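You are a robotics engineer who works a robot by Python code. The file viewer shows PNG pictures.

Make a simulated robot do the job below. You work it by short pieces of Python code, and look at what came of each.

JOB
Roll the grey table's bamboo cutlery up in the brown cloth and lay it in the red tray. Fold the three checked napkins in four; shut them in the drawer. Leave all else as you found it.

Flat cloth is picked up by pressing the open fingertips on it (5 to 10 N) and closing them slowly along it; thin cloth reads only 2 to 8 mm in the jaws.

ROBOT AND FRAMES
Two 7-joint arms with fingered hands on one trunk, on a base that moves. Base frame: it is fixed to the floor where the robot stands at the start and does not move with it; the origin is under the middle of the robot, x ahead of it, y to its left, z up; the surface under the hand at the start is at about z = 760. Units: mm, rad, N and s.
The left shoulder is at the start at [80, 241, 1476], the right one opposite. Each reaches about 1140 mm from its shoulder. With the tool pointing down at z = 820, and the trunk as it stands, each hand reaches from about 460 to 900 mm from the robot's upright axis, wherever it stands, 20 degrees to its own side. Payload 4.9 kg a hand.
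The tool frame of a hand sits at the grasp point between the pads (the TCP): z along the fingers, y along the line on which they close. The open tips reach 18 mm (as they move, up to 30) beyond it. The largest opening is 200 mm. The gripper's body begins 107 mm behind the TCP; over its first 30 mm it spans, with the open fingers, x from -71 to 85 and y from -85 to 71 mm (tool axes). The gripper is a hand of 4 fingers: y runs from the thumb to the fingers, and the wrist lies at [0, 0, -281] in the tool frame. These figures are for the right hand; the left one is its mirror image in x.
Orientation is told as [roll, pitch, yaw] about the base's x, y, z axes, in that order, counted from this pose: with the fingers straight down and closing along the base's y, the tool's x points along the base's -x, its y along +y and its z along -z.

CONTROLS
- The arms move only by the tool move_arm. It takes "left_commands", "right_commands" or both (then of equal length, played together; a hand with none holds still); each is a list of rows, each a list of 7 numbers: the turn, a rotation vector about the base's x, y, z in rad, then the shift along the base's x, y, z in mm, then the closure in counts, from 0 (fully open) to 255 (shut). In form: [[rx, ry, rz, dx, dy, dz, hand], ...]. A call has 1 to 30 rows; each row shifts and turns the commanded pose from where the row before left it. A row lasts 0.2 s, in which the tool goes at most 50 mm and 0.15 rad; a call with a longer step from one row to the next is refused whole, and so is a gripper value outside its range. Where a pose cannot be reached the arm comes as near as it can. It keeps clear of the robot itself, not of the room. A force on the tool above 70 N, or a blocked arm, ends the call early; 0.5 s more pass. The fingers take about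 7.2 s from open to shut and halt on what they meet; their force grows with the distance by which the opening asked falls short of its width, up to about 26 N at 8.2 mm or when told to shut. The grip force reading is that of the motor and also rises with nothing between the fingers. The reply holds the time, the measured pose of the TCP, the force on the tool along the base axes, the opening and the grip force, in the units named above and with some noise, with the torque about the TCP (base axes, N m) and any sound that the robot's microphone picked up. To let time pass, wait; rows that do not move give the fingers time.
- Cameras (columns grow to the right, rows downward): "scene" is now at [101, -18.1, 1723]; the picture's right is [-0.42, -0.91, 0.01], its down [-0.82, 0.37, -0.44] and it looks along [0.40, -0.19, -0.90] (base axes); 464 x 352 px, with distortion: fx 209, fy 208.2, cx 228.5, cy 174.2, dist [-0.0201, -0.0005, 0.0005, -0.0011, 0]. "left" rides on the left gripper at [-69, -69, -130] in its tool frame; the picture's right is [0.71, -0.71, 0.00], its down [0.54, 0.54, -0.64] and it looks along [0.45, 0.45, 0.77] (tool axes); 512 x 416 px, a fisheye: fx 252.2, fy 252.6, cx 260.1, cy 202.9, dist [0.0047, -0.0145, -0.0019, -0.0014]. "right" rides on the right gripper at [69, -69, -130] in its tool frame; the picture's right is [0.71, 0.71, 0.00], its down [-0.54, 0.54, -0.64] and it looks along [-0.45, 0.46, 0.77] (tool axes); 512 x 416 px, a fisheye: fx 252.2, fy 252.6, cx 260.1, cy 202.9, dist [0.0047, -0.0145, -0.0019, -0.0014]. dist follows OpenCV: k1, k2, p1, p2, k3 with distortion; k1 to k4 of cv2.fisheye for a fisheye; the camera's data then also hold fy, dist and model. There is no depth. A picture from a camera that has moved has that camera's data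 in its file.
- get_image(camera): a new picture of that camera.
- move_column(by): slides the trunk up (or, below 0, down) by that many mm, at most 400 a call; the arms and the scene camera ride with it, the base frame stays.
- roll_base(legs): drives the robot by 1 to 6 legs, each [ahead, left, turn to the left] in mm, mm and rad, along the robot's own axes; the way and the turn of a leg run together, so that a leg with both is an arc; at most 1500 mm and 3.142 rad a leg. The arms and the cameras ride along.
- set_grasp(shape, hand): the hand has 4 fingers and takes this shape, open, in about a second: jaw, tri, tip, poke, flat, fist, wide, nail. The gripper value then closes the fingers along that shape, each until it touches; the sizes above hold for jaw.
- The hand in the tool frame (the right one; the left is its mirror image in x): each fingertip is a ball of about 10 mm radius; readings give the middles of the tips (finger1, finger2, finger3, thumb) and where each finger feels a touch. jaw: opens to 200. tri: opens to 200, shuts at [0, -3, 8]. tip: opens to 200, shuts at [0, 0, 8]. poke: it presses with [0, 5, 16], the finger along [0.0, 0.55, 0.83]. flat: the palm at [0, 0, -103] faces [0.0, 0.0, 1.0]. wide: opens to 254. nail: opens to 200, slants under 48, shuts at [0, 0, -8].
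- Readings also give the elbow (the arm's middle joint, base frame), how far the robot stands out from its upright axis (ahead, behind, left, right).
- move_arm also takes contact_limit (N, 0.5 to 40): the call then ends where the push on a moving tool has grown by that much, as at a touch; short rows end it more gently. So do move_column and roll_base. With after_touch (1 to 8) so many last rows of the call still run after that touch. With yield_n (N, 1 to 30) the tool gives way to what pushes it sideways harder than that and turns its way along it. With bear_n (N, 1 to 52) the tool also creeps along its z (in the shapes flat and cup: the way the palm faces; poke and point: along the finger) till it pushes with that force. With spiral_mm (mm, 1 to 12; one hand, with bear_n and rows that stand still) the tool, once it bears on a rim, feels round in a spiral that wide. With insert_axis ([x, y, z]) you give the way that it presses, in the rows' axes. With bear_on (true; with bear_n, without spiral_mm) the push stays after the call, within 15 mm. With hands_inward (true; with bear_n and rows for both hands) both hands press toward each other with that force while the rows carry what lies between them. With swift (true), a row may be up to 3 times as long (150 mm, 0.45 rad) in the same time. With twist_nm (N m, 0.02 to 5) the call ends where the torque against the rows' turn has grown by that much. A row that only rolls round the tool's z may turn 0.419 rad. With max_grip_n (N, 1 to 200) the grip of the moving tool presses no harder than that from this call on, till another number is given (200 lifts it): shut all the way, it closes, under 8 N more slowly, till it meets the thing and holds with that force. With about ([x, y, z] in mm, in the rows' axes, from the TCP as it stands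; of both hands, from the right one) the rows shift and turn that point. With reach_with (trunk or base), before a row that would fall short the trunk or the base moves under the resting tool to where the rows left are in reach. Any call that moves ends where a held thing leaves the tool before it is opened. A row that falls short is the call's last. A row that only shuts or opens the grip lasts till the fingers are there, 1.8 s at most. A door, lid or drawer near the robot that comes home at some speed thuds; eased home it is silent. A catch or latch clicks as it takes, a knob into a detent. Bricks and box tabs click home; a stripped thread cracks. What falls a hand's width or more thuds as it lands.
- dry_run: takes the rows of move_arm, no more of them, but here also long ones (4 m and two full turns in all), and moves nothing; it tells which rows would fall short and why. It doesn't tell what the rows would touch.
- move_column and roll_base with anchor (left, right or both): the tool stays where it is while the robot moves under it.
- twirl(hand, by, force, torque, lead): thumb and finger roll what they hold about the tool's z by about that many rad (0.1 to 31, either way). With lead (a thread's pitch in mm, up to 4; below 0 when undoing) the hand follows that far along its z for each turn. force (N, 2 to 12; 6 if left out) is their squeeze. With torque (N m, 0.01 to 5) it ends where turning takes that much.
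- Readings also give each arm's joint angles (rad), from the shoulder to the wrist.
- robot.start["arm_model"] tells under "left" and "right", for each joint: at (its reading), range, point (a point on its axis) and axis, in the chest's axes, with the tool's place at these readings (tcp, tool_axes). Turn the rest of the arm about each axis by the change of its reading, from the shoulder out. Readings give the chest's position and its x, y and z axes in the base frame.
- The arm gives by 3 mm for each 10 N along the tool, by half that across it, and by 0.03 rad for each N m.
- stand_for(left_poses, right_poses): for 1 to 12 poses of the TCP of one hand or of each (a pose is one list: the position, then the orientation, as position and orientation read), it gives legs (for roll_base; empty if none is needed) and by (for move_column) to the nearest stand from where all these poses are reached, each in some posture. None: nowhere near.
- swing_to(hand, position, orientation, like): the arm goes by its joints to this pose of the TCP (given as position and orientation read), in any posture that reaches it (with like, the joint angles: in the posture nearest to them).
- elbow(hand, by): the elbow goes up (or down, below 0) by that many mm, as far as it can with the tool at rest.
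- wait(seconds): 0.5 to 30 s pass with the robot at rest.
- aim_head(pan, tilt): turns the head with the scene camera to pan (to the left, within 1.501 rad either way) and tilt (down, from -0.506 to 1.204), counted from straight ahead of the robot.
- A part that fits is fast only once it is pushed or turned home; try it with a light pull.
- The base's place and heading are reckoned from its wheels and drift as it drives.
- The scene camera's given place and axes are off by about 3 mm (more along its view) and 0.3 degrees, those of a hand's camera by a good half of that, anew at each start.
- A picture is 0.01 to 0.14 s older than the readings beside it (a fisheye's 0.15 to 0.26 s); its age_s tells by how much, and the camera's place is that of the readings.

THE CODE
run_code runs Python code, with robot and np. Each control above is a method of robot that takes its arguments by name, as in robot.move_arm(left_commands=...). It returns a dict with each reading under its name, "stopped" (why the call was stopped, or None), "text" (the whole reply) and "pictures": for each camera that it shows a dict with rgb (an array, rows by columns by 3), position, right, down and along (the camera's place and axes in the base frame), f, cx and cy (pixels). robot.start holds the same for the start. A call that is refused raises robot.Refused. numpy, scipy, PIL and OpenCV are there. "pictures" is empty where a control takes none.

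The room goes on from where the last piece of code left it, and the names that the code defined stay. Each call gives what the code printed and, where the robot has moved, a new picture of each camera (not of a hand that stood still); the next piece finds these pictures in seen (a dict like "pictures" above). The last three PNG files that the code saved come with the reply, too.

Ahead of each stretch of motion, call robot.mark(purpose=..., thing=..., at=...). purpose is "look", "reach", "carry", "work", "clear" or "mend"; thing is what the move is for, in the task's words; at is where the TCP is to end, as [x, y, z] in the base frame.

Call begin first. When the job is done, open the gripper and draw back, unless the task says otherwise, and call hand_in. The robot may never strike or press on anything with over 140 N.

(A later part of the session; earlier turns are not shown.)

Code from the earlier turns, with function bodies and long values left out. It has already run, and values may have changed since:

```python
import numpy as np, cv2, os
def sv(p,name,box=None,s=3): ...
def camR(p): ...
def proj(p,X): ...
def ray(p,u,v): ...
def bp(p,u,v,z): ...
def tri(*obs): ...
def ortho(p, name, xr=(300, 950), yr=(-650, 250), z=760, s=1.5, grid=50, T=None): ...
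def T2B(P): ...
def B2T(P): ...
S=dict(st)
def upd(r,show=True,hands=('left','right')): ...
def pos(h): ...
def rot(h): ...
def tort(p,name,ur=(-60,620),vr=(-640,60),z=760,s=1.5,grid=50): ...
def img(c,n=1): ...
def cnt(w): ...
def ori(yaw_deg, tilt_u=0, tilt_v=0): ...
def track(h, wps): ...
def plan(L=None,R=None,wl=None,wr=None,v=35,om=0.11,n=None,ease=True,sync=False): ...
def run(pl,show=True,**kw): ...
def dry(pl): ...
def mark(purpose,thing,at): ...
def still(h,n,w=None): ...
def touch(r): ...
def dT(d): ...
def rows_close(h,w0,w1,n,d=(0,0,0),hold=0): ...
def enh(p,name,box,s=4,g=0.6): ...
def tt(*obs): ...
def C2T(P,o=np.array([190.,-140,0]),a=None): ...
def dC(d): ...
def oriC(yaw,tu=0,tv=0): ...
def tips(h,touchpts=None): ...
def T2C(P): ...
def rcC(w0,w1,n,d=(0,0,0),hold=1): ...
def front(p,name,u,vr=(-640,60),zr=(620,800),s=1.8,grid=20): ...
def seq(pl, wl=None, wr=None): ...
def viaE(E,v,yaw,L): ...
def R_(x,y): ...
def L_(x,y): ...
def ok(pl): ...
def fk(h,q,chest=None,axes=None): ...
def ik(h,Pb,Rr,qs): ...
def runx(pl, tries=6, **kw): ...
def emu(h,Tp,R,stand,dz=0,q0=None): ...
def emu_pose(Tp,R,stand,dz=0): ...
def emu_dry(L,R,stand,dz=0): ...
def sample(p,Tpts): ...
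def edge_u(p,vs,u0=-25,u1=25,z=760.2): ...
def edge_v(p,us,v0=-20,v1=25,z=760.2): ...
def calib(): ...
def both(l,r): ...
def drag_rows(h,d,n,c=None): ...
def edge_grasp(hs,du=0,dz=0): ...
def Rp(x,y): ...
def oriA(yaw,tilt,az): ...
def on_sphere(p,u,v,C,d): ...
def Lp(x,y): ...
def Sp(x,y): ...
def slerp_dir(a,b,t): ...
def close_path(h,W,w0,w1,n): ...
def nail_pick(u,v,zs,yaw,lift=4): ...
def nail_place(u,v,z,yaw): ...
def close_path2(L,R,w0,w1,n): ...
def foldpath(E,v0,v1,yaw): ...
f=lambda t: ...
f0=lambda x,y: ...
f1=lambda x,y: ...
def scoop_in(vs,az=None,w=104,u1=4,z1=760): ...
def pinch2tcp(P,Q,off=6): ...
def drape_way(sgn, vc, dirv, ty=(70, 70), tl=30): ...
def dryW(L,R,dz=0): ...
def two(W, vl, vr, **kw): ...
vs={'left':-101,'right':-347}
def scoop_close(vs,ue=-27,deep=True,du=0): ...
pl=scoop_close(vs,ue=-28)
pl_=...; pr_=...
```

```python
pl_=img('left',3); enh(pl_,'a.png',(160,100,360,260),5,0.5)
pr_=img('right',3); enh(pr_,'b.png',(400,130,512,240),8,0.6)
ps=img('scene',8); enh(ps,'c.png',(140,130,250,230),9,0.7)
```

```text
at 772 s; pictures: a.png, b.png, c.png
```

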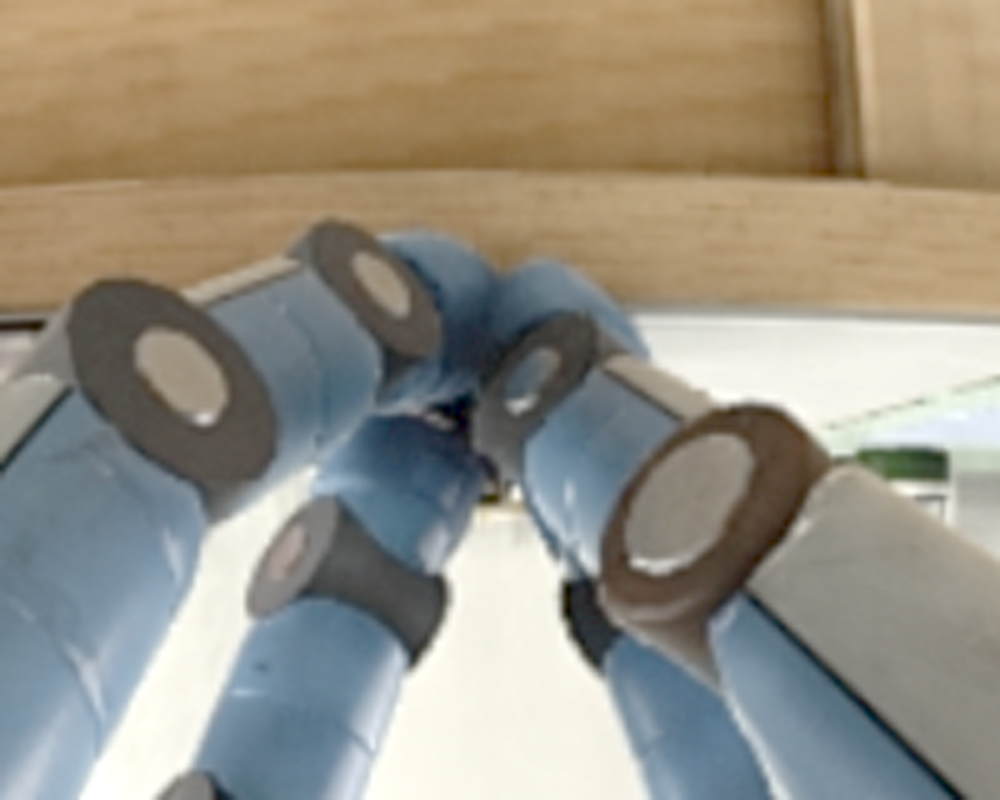

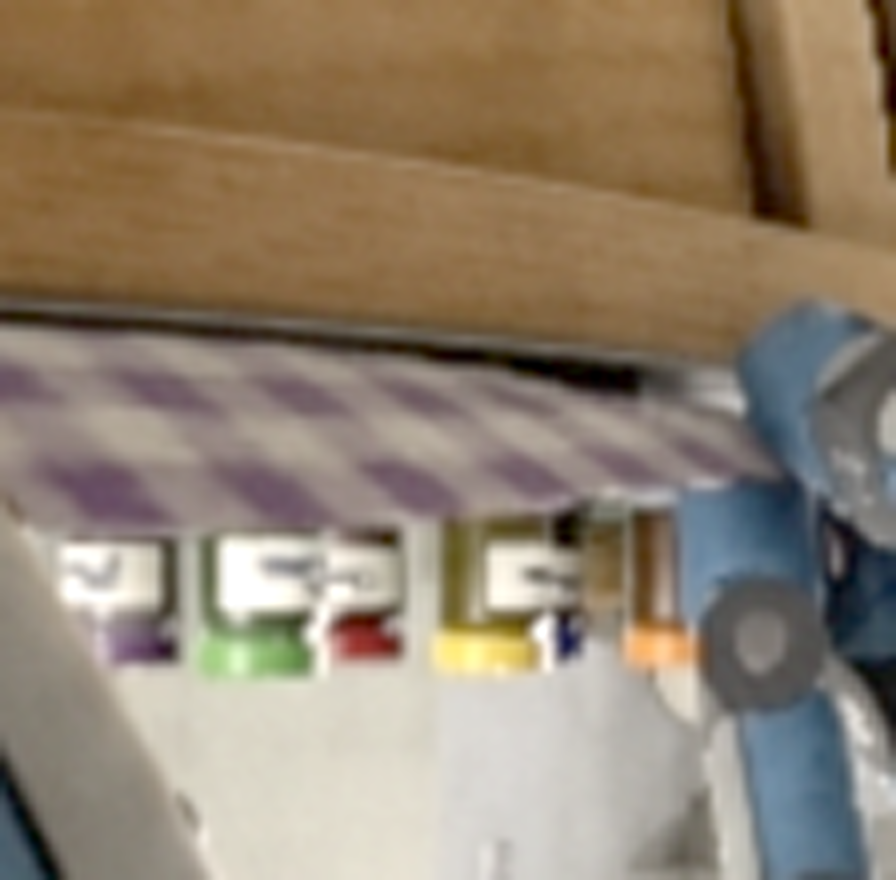

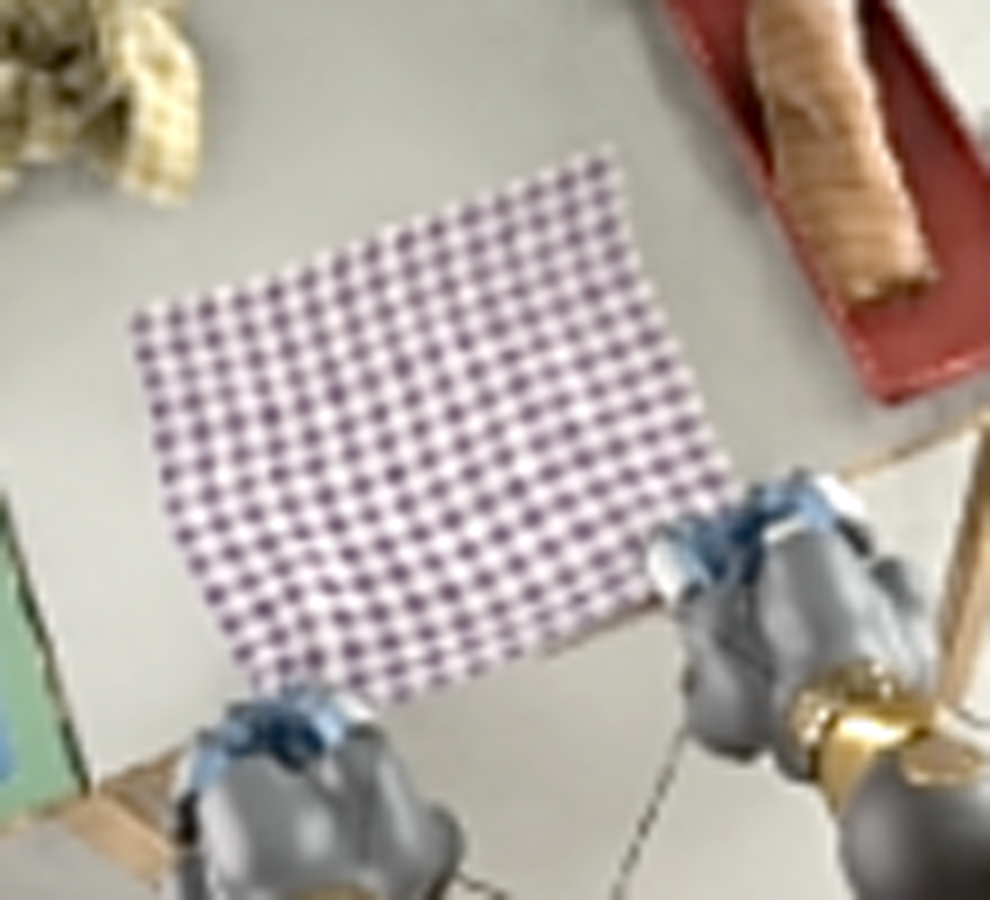

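```python
mark('work','purple checked napkin (first fold)',[247,-228,787])
E1=[(0,812,44),(40,852,33)]
pl=plan(L=foldpath(E1,-101,-100,-135),R=foldpath(E1,-347,-349,-45),v=16,sync=True)
if ok(pl):
    r=runx(pl)
    pl_=img('left',2); pr_=img('right',2)
    enh(pl_,'a.png',(0,0,512,300),2,0.7); enh(pr_,'b.png',(0,0,512,300),2,0.7)
```

```text
dry: 9 every row is in reach
left fingertips at the last pose, as now bent (base frame): [[437.0, -43.0, 845.0], [451.0, -46.0, 852.0], [454.0, -27.0, 853.0], [443.0, -30.0, 846.0]]
right fingertips at the last pose, as now bent (base frame): [[392.0, -270.0, 850.0], [408.0, -273.0, 861.0], [403.0, -289.0, 860.0], [389.0, -289.0, 848.0]]
t 774.6 stopped: None
  left B [439.2, -35.0, 858.8] T [  35.  -100.5  858.8] o [0.433, 0.396, -2.444] F [3.1, -1.8, -2.5] w 0.0 g 11.9
  right B [396.9, -279.7, 858.5] T [  35.5 -348.8  858.5] o [0.428, -0.394, -1.047] F [0.7, -0.5, -1.6] w 22.1 g 11.9
at 775 s; pictures: scene, right, left, a.png, b.png
```

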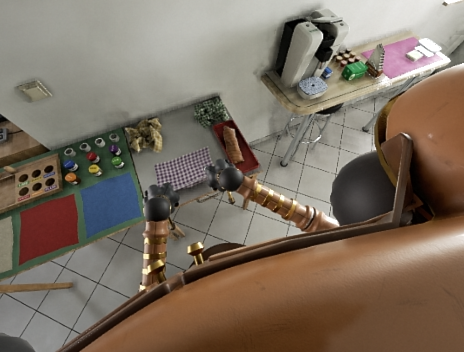

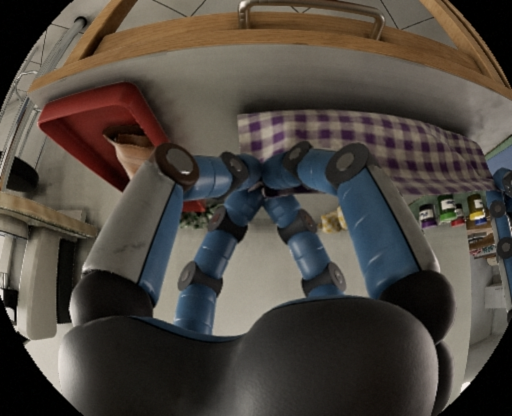

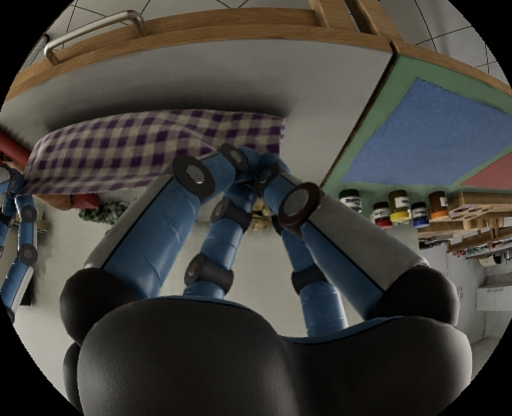

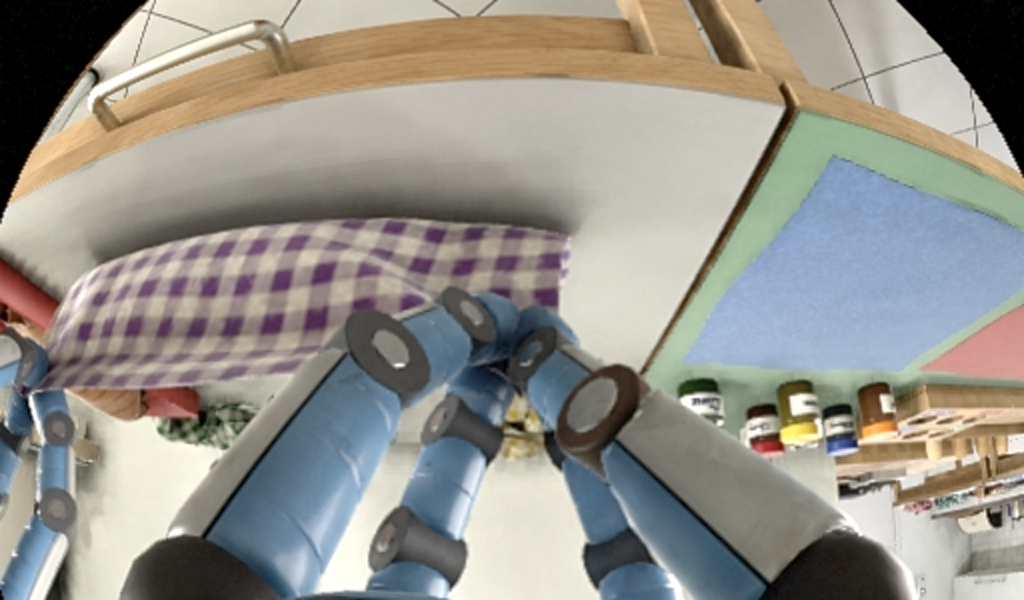

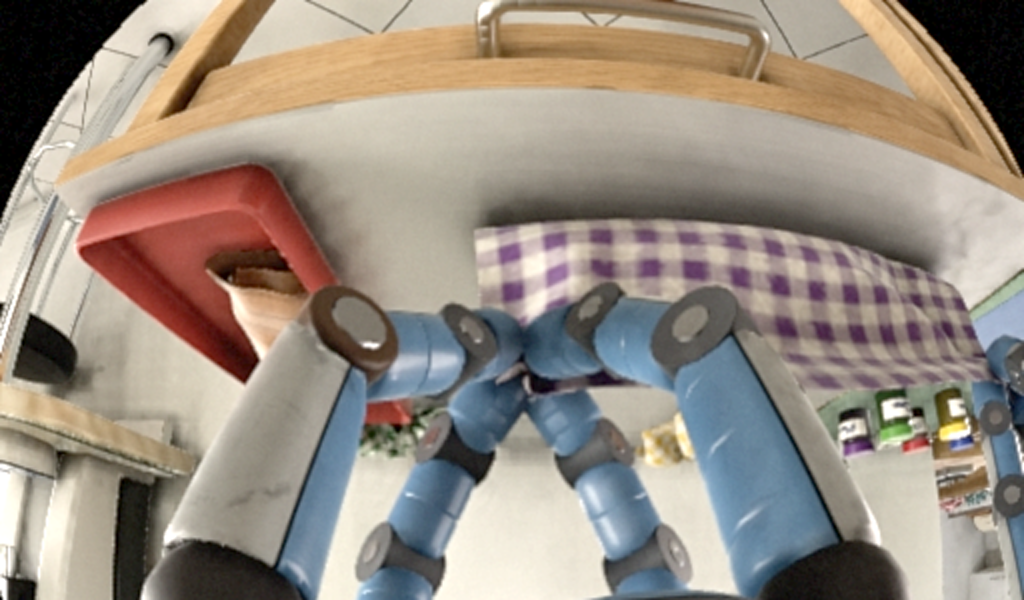

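```python
enh(img('right',6),'c.png',(85,110,175,190),10,0.6)
E2=[(80,872,23),(125,874,13),(175,852,3),(218,812,-5)]
pl=plan(L=foldpath(E2,-100,-99,-135),R=foldpath(E2,-349,-353,-45),v=19,sync=True)
if ok(pl):
    r=runx(pl)
    pl_=img('left',3); pr_=img('right',3)
    tort(pl_,'a.png',(80,320),(-420,-40),763,2.6,20)
    tort(pr_,'b.png',(80,320),(-420,-40),763,2.6,20)
```

```text
dry: 13 every row is in reach
left fingertips at the last pose, as now bent (base frame): [[609.0, -71.0, 809.0], [626.0, -75.0, 806.0], [629.0, -56.0, 807.0], [616.0, -59.0, 808.0]]
right fingertips at the last pose, as now bent (base frame): [[569.0, -305.0, 816.0], [587.0, -309.0, 814.0], [581.0, -323.0, 817.0], [565.0, -323.0, 815.0]]
t 778.6 stopped: None
  left B [621.0, -66.0, 821.2] T [219.4 -99.7 821.2] o [-0.058, -0.065, -2.529] F [-0.4, -4.2, -0.7] w 0.0 g 11.8
  right B [578.4, -315.3, 820.4] T [ 220.4 -352.6  820.4] o [-0.061, 0.059, -0.96] F [-0.5, 1.0, -0.7] w 18.2 g 12.2
at 779 s; pictures: scene, right, left, c.png, a.png, b.png
```

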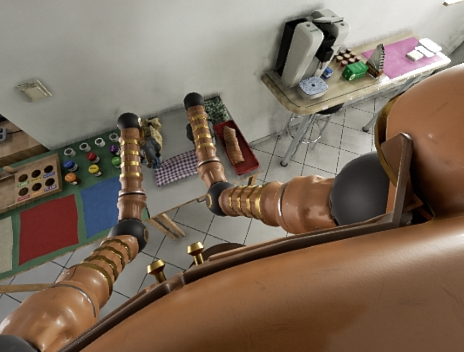

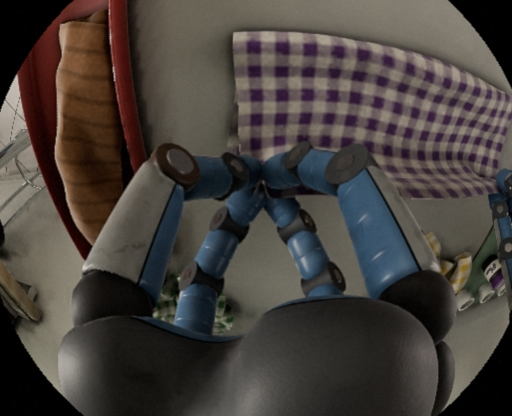

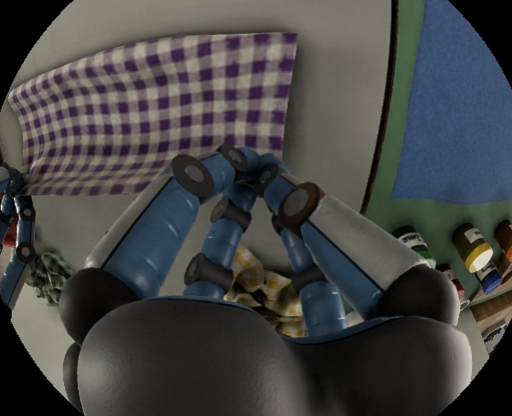

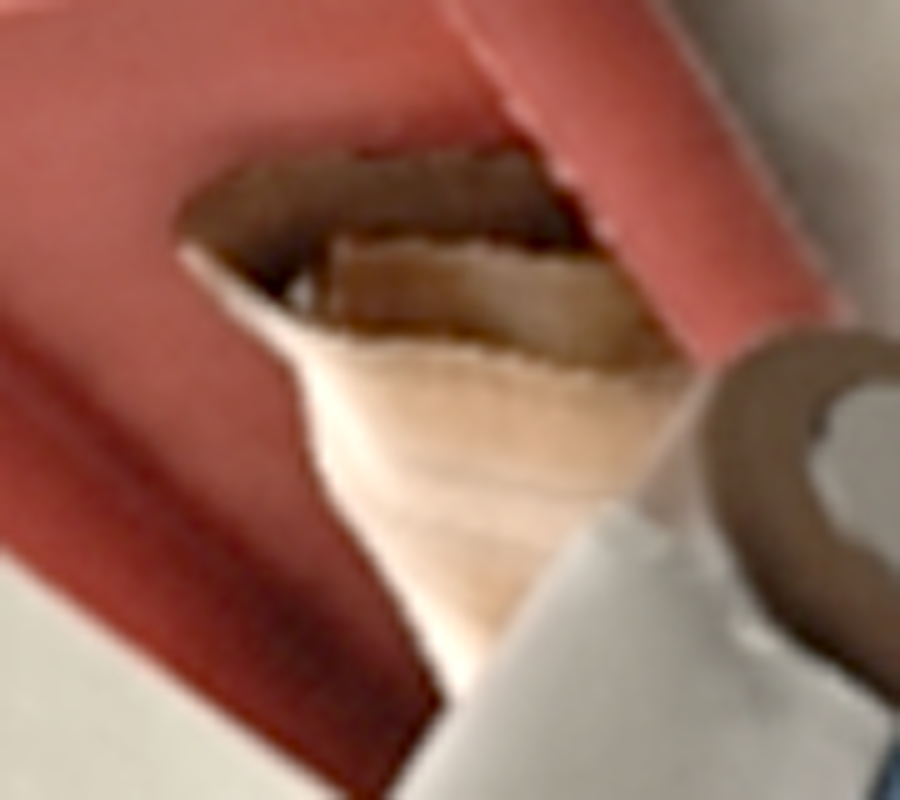

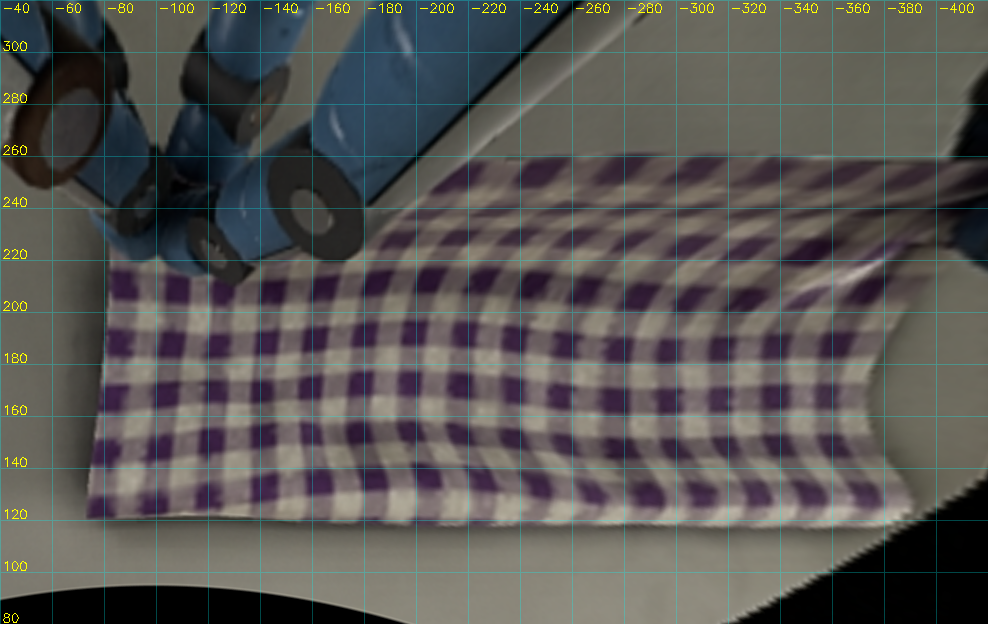

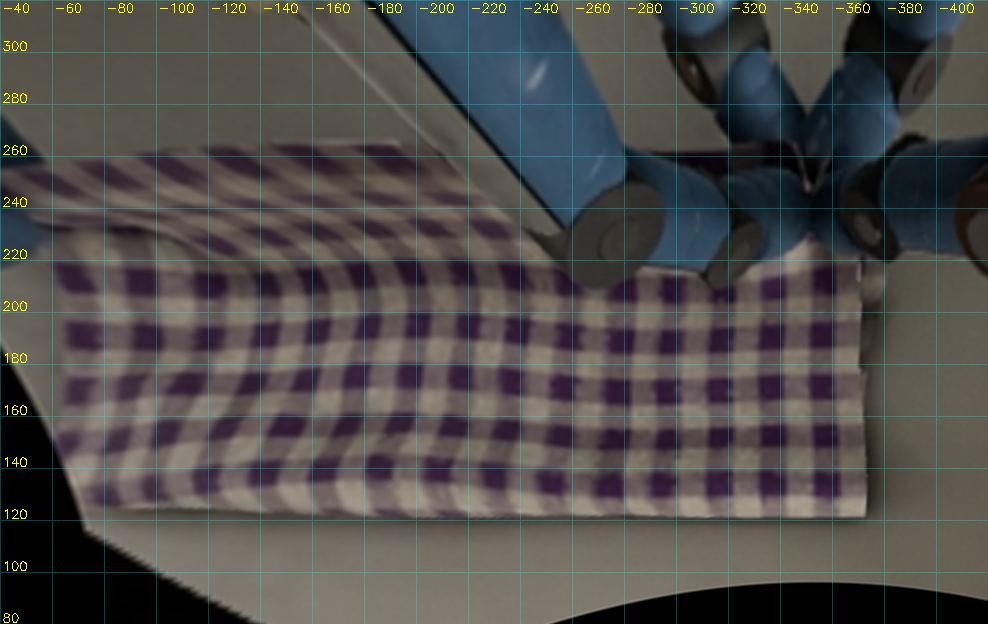

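```python
pl=plan(L=[([240,-102,802],ori(-135,-8)),([251,-103,787],ori(-135,-10))],R=[([241,-354,802],ori(-45,-8)),([253,-355,786],ori(-45,-10))],v=11,sync=True)
if ok(pl):
    r=runx(pl)
    pl_=img('left',3); pr_=img('right',3)
    tort(pl_,'a.png',(100,320),(-420,-40),763,2.6,20)
    tort(pr_,'b.png',(100,320),(-420,-40),763,2.6,20)
    ps=img('scene',8); tort(ps,'c.png',(80,320),(-420,-40),763,2.6,20)
```

```text
dry: 7 every row is in reach
left fingertips at the last pose, as now bent (base frame): [[640.0, -80.0, 776.0], [655.0, -83.0, 771.0], [659.0, -65.0, 772.0], [645.0, -67.0, 775.0]]
right fingertips at the last pose, as now bent (base frame): [[600.0, -313.0, 783.0], [618.0, -317.0, 778.0], [612.0, -330.0, 782.0], [598.0, -330.0, 781.0]]
t 780.5 stopped: None
  left B [652.4, -74.2, 786.7] T [ 251.8 -102.4  786.7] o [-0.12, -0.119, -2.525] F [2.3, -3.3, 1.4] w 0.0 g 12.0
  right B [608.9, -323.7, 784.7] T [ 251.9 -355.7  784.7] o [-0.122, 0.122, -0.967] F [0.6, 0.8, -2.7] w 18.2 g 12.5
at 780 s; pictures: scene, right, left, a.png, b.png, c.png
```

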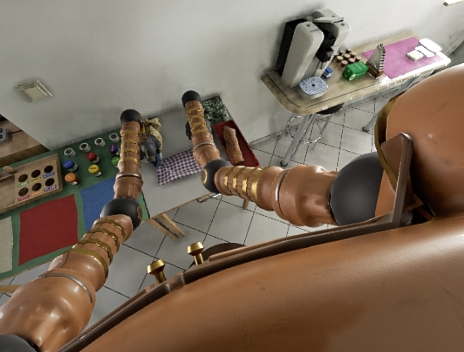

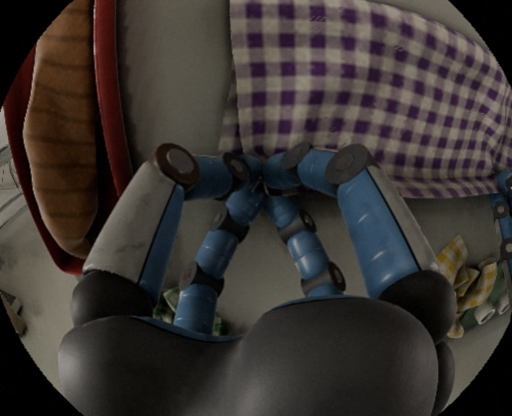

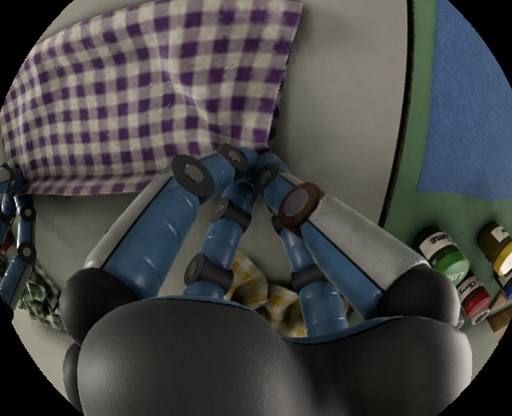

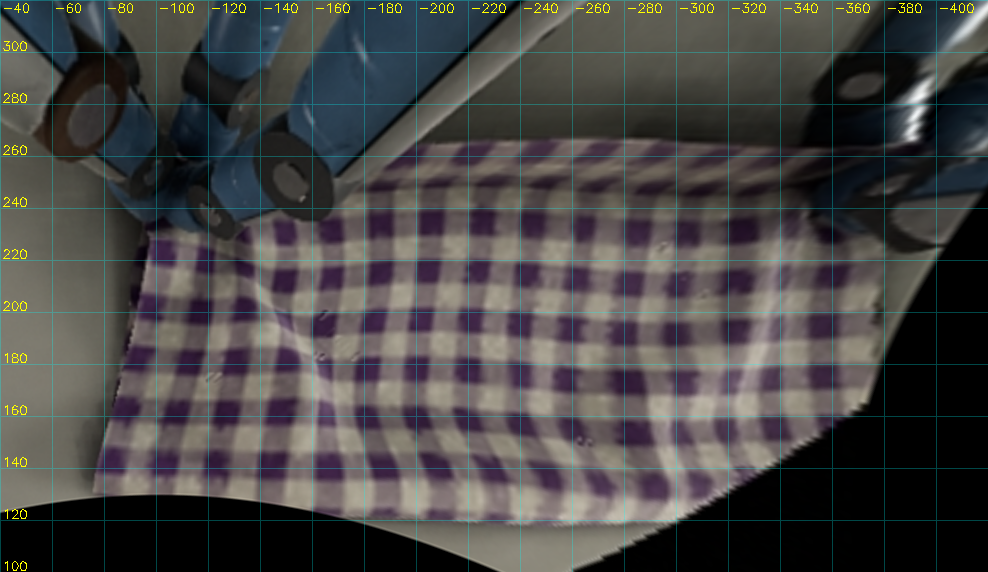

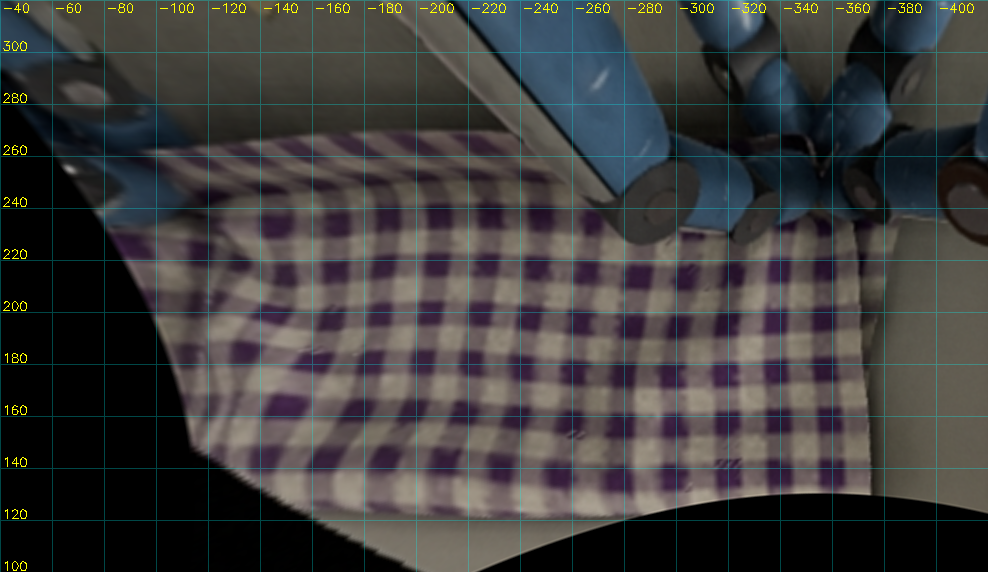

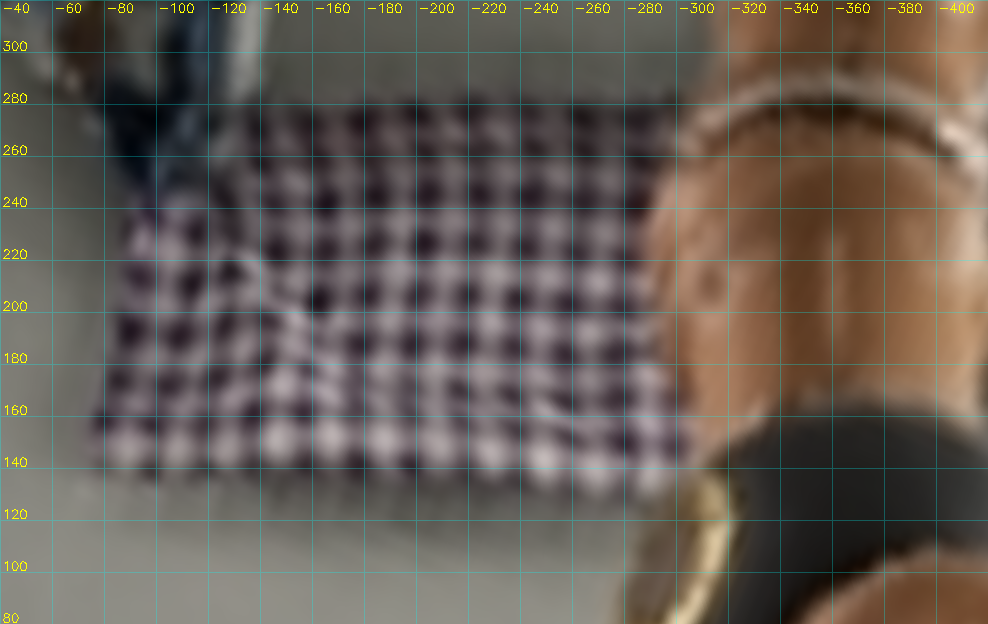

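```python
mark('clear','purple checked napkin',[250,-228,830])
r=runx(both(rows_close('left',0,40,7,(8,0,10)),rows_close('right',18,56,7,(8,0,10))))
mark('reach','purple checked napkin (middle of the strip)',[193,-230,781])
pl=plan(L=[([260,-100,830],ori(-135,-4)),([180,-30,880],ori(-135,10)),([70,20,890],ori(-135,22))],R=[([260,-352,830],ori(-40,-4)),([228,-295,860],ori(0,0)),([196,-232,850],ori(45,0))],wl=60,wr=136,v=26,om=0.12,sync=True)
if ok(pl):
    r=runx(pl)
    pl_=img('left',3); pr_=img('right',3)
    tort(pl_,'a.png',(80,320),(-420,-40),763,2.6,20)
    tort(pr_,'b.png',(80,320),(-420,-40),763,2.6,20)
    ps=img('scene',8); tort(ps,'c.png',(80,320),(-420,-40),763,2.6,20)
```

```text
t 782.3 stopped: None
  left B [659.5, -75.5, 794.7] T [ 259.  -102.4  794.7] o [-0.127, -0.122, -2.524] F [1.4, 0.7, -1.1] w 39.9 g 0.1
  right B [616.0, -325.1, 794.4] T [ 259.1 -355.8  794.4] o [-0.12, 0.122, -0.969] F [-0.4, -1.7, -0.1] w 55.1 g 0.2
dry: 16 every row is in reach
left fingertips at the last pose, as now bent (base frame): [[475.0, 61.0, 875.0], [512.0, 54.0, 891.0], [519.0, 95.0, 891.0], [481.0, 102.0, 875.0]]
right fingertips at the last pose, as now bent (base frame): [[545.0, -213.0, 842.0], [553.0, -162.0, 842.0], [605.0, -171.0, 842.0], [597.0, -223.0, 842.0]]
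t 786.2 stopped: None
  left B [493.3, 79.0, 890.1] T [ 68.7  21.1 890.1] o [0.279, 0.265, -2.487] F [2.7, -0.3, -1.6] w 60.7 g 0.0
  right B [575.1, -191.8, 849.3] T [ 195.9 -231.5  849.3] o [-0.002, 0.005, 0.614] F [1.0, -0.4, -1.8] w 135.6 g 0.0
at 786 s; pictures: scene, right, left, a.png, b.png, c.png
```

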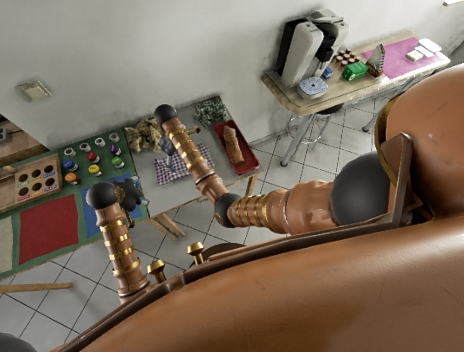

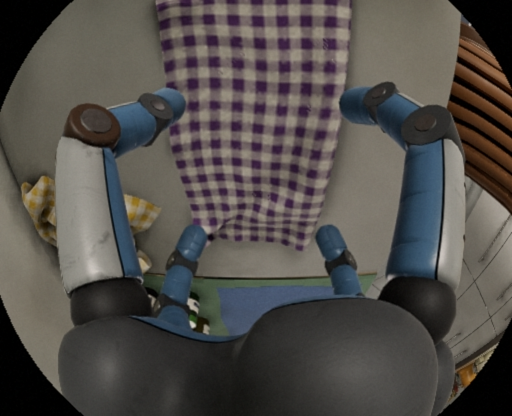

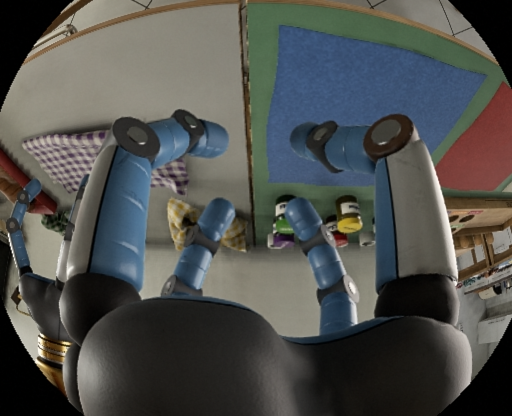

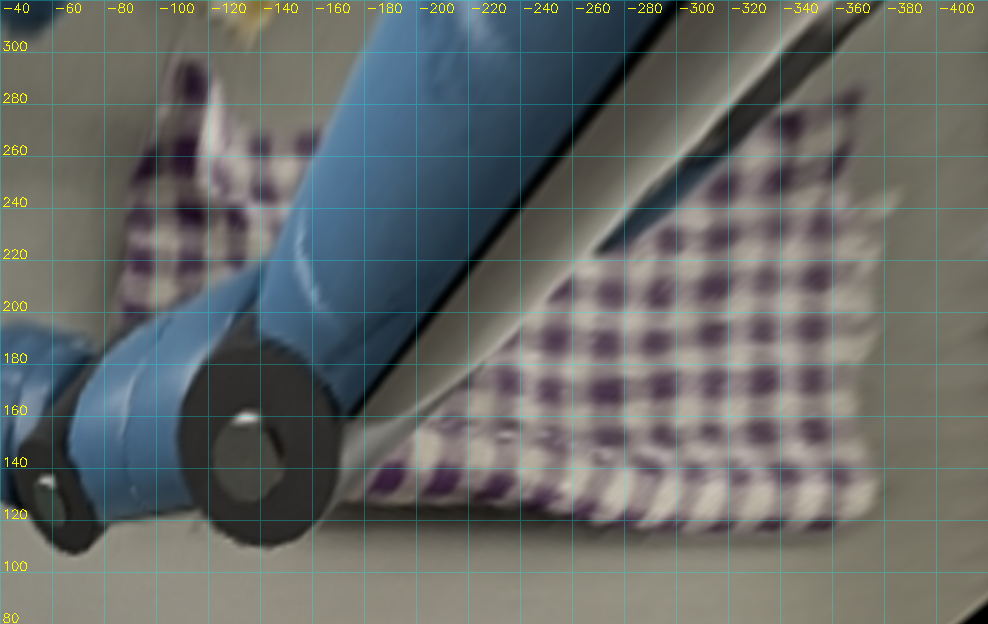

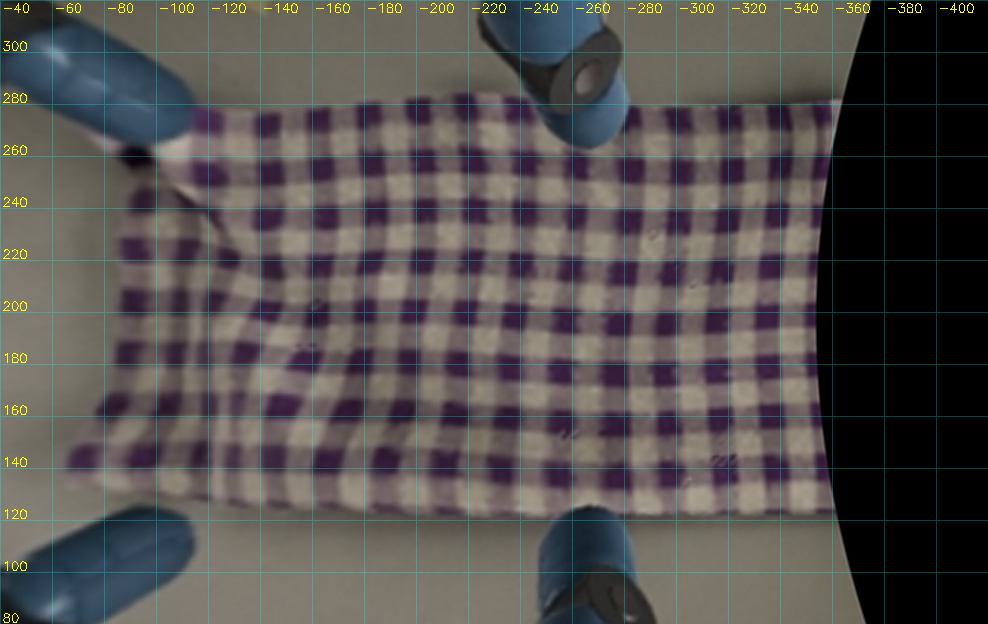

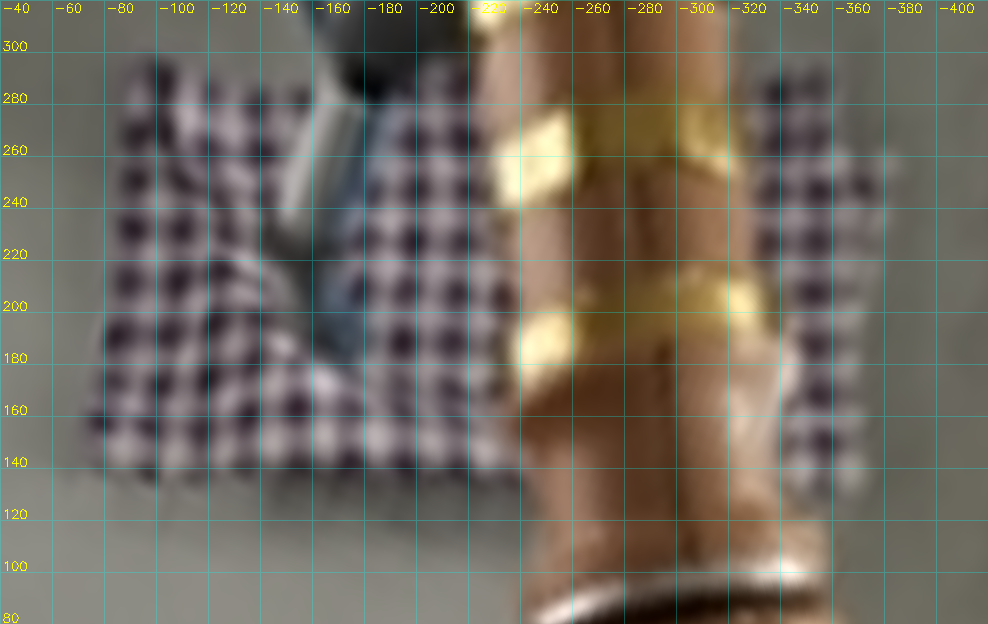

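```python
mark('mend','purple checked napkin (turn it to reach the overshooting edge)',[55,-228,782])
pl=plan(R=[([190,-229,810],ori(45)),([190,-229,786],ori(45))],v=18)
r=runx(pl)
r=runx(still('right',2),bear_n=5)
z=B2T(pos('right'))[2]
W=[([165,-232,z],ori(30)),([152,-235,z],ori(-10)),([150,-235,z],ori(-55)),([140,-232,z],ori(-100)),([110,-228,z],ori(-135))]
pl=plan(R=W,v=12,om=0.115)
if ok(pl):
    r=runx(pl,bear_n=5)
    pl_=img('left',3); pr_=img('right',3)
    tort(pl_,'a.png',(-20,260),(-420,-40),763,2.6,20)
    tort(pr_,'b.png',(-20,260),(-420,-40),763,2.6,20)
    ps=img('scene',8); tort(ps,'c.png',(-20,260),(-420,-40),763,2.6,20)
```

```text
t 787.9 stopped: None
  right B [569.3, -188.5, 786.3] T [ 189.6 -229.3  786.3] o [0.0, 0.0, 0.614] F [0.8, -1.0, 0.2] w 135.6 g 0.0
t 788.8 stopped: None
  right B [570.0, -188.3, 782.4] T [ 190.3 -229.   782.4] o [0.0, 0.0, 0.614] F [1.2, -0.6, -0.3] w 135.6 g 0.1
dry: 30 every row is in reach
right fingertips at the last pose, as now bent (base frame): [[555.0, -129.0, 775.0], [535.0, -237.0, 775.0], [428.0, -218.0, 776.0], [447.0, -110.0, 775.0]]
t 795.4 stopped: None
  right B [491.2, -173.6, 779.9] T [ 110.1 -228.1  779.9] o [0.002, -0.005, -2.531] F [2.3, -3.6, 4.7] w 136.0 g 0.1
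at 796 s; pictures: scene, right, a.png, b.png, c.png
```

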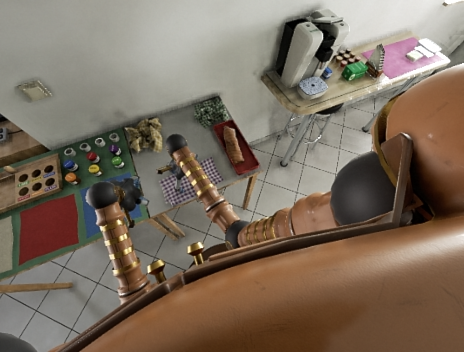

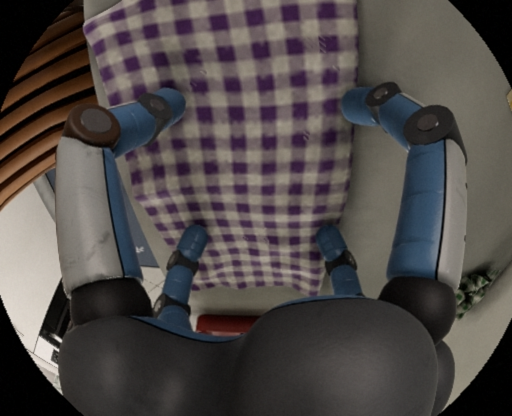

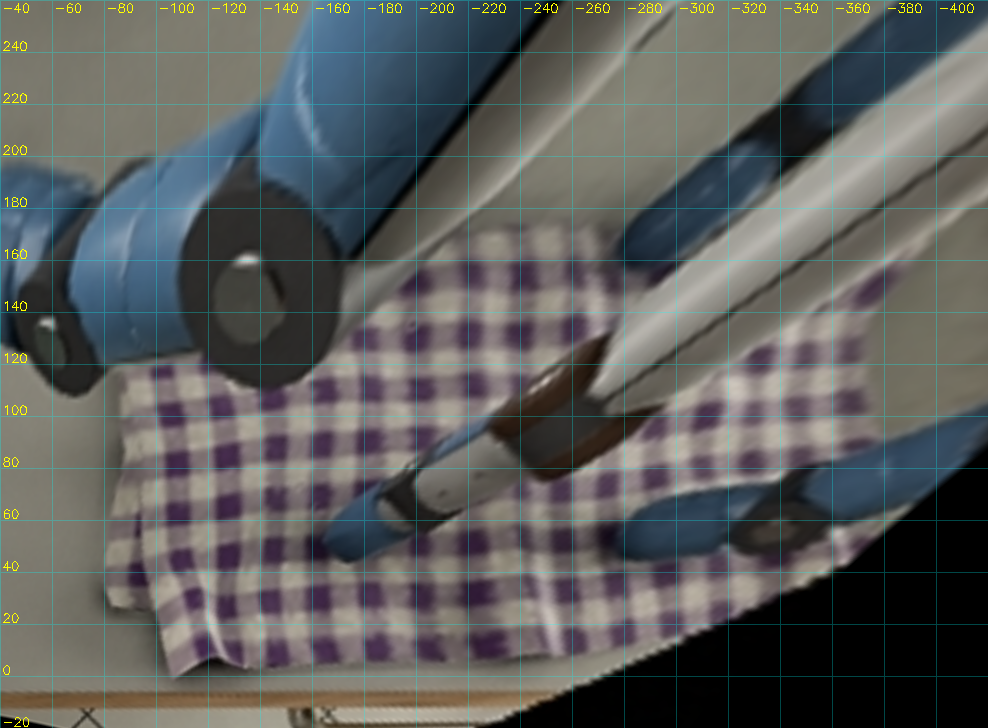

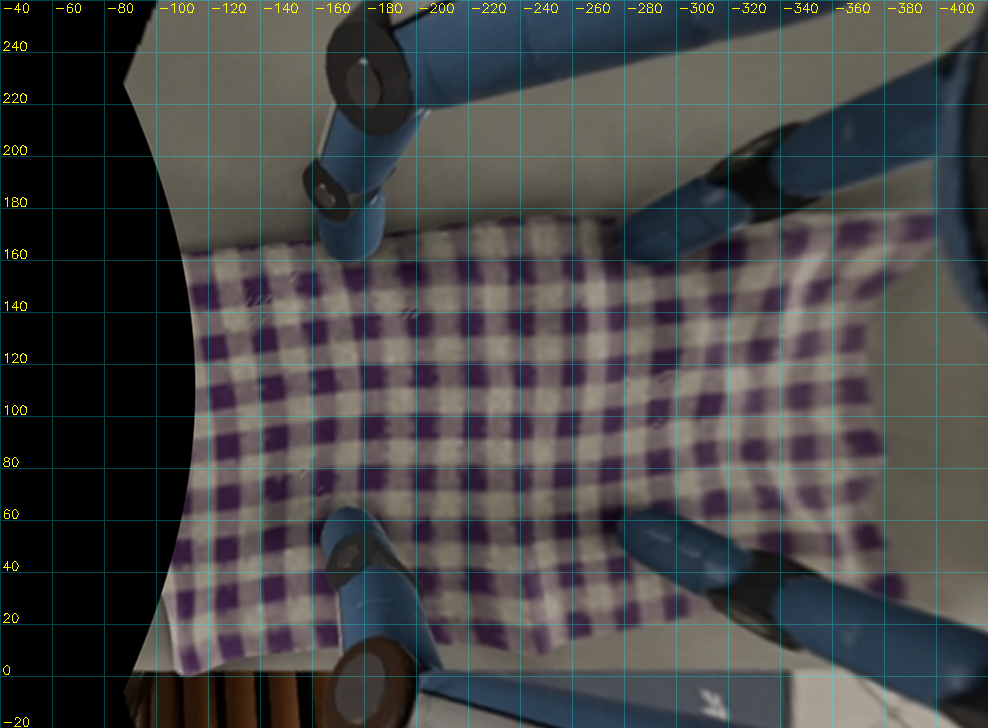

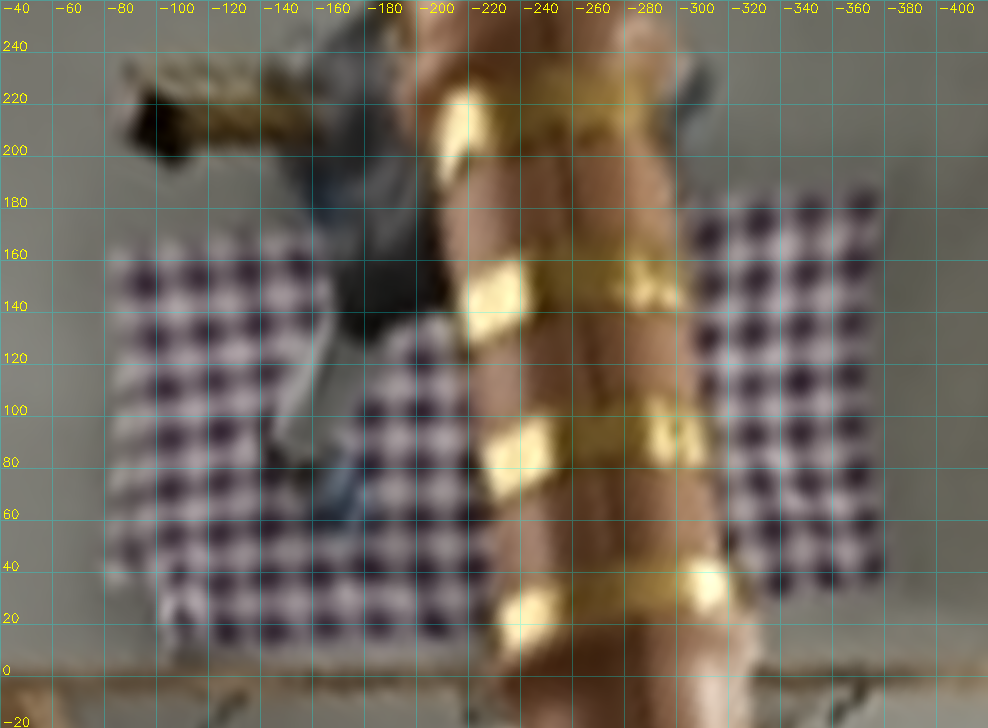

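```python
z=B2T(pos('right'))[2]
pl=plan(R=[([90,-228,z],ori(-140)),([66,-228,z],ori(-141))],v=10,om=0.05)
r=runx(pl,bear_n=5)
mark('mend','purple checked napkin (take the top edge)',[-25,-240,779])
pl=plan(L=[([55,5,885],ori(-135,24)),([15,-60,860],ori(-135,27)),([-22,-118,828],ori(-135,30))],R=[([66,-228,812],ori(-138)),([35,-300,850],ori(-95,12)),([-22,-358,828],ori(-45,30))],v=24,om=0.125,sync=True)
for k in pl:
    for i,row in enumerate(pl[k]):
        if i>2: row[-1]=cnt(104)
if ok(pl):
    r=runx(pl)
    pr_=img('right',3); pl_=img('left',3)
    enh(pl_,'a.png',(20,20,420,240),2.6,0.7); enh(pr_,'b.png',(110,20,510,240),2.6,0.7)
    ps=img('scene',8); tort(ps,'c.png',(-60,220),(-420,-40),763,2.6,20)
```

```text
t 797.4 stopped: None
  right B [448.3, -165.7, 780.3] T [  66.5 -227.7  780.3] o [-0.002, -0.002, -2.63] F [4.0, -2.3, 6.5] w 136.3 g 0.0
dry: 17 every row is in reach
left fingertips at the last pose, as now bent (base frame): [[355.0, -67.0, 807.0], [403.0, -76.0, 835.0], [413.0, -20.0, 836.0], [365.0, -12.0, 807.0]]
right fingertips at the last pose, as now bent (base frame): [[304.0, -218.0, 791.0], [398.0, -234.0, 846.0], [379.0, -343.0, 845.0], [286.0, -325.0, 790.0]]
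t 801.8 stopped: None
  left B [379.7, -43.3, 828.1] T [ -22.2 -118.9  828.1] o [0.389, 0.363, -2.459] F [2.4, 0.0, -1.3] w 104.0 g 0.0
  right B [337.4, -278.7, 824.8] T [ -23.3 -358.1  824.8] o [0.384, -0.356, -1.031] F [0.2, 0.3, -1.6] w 104.9 g 0.2
at 802 s; pictures: scene, right, left, a.png, b.png, c.png
```

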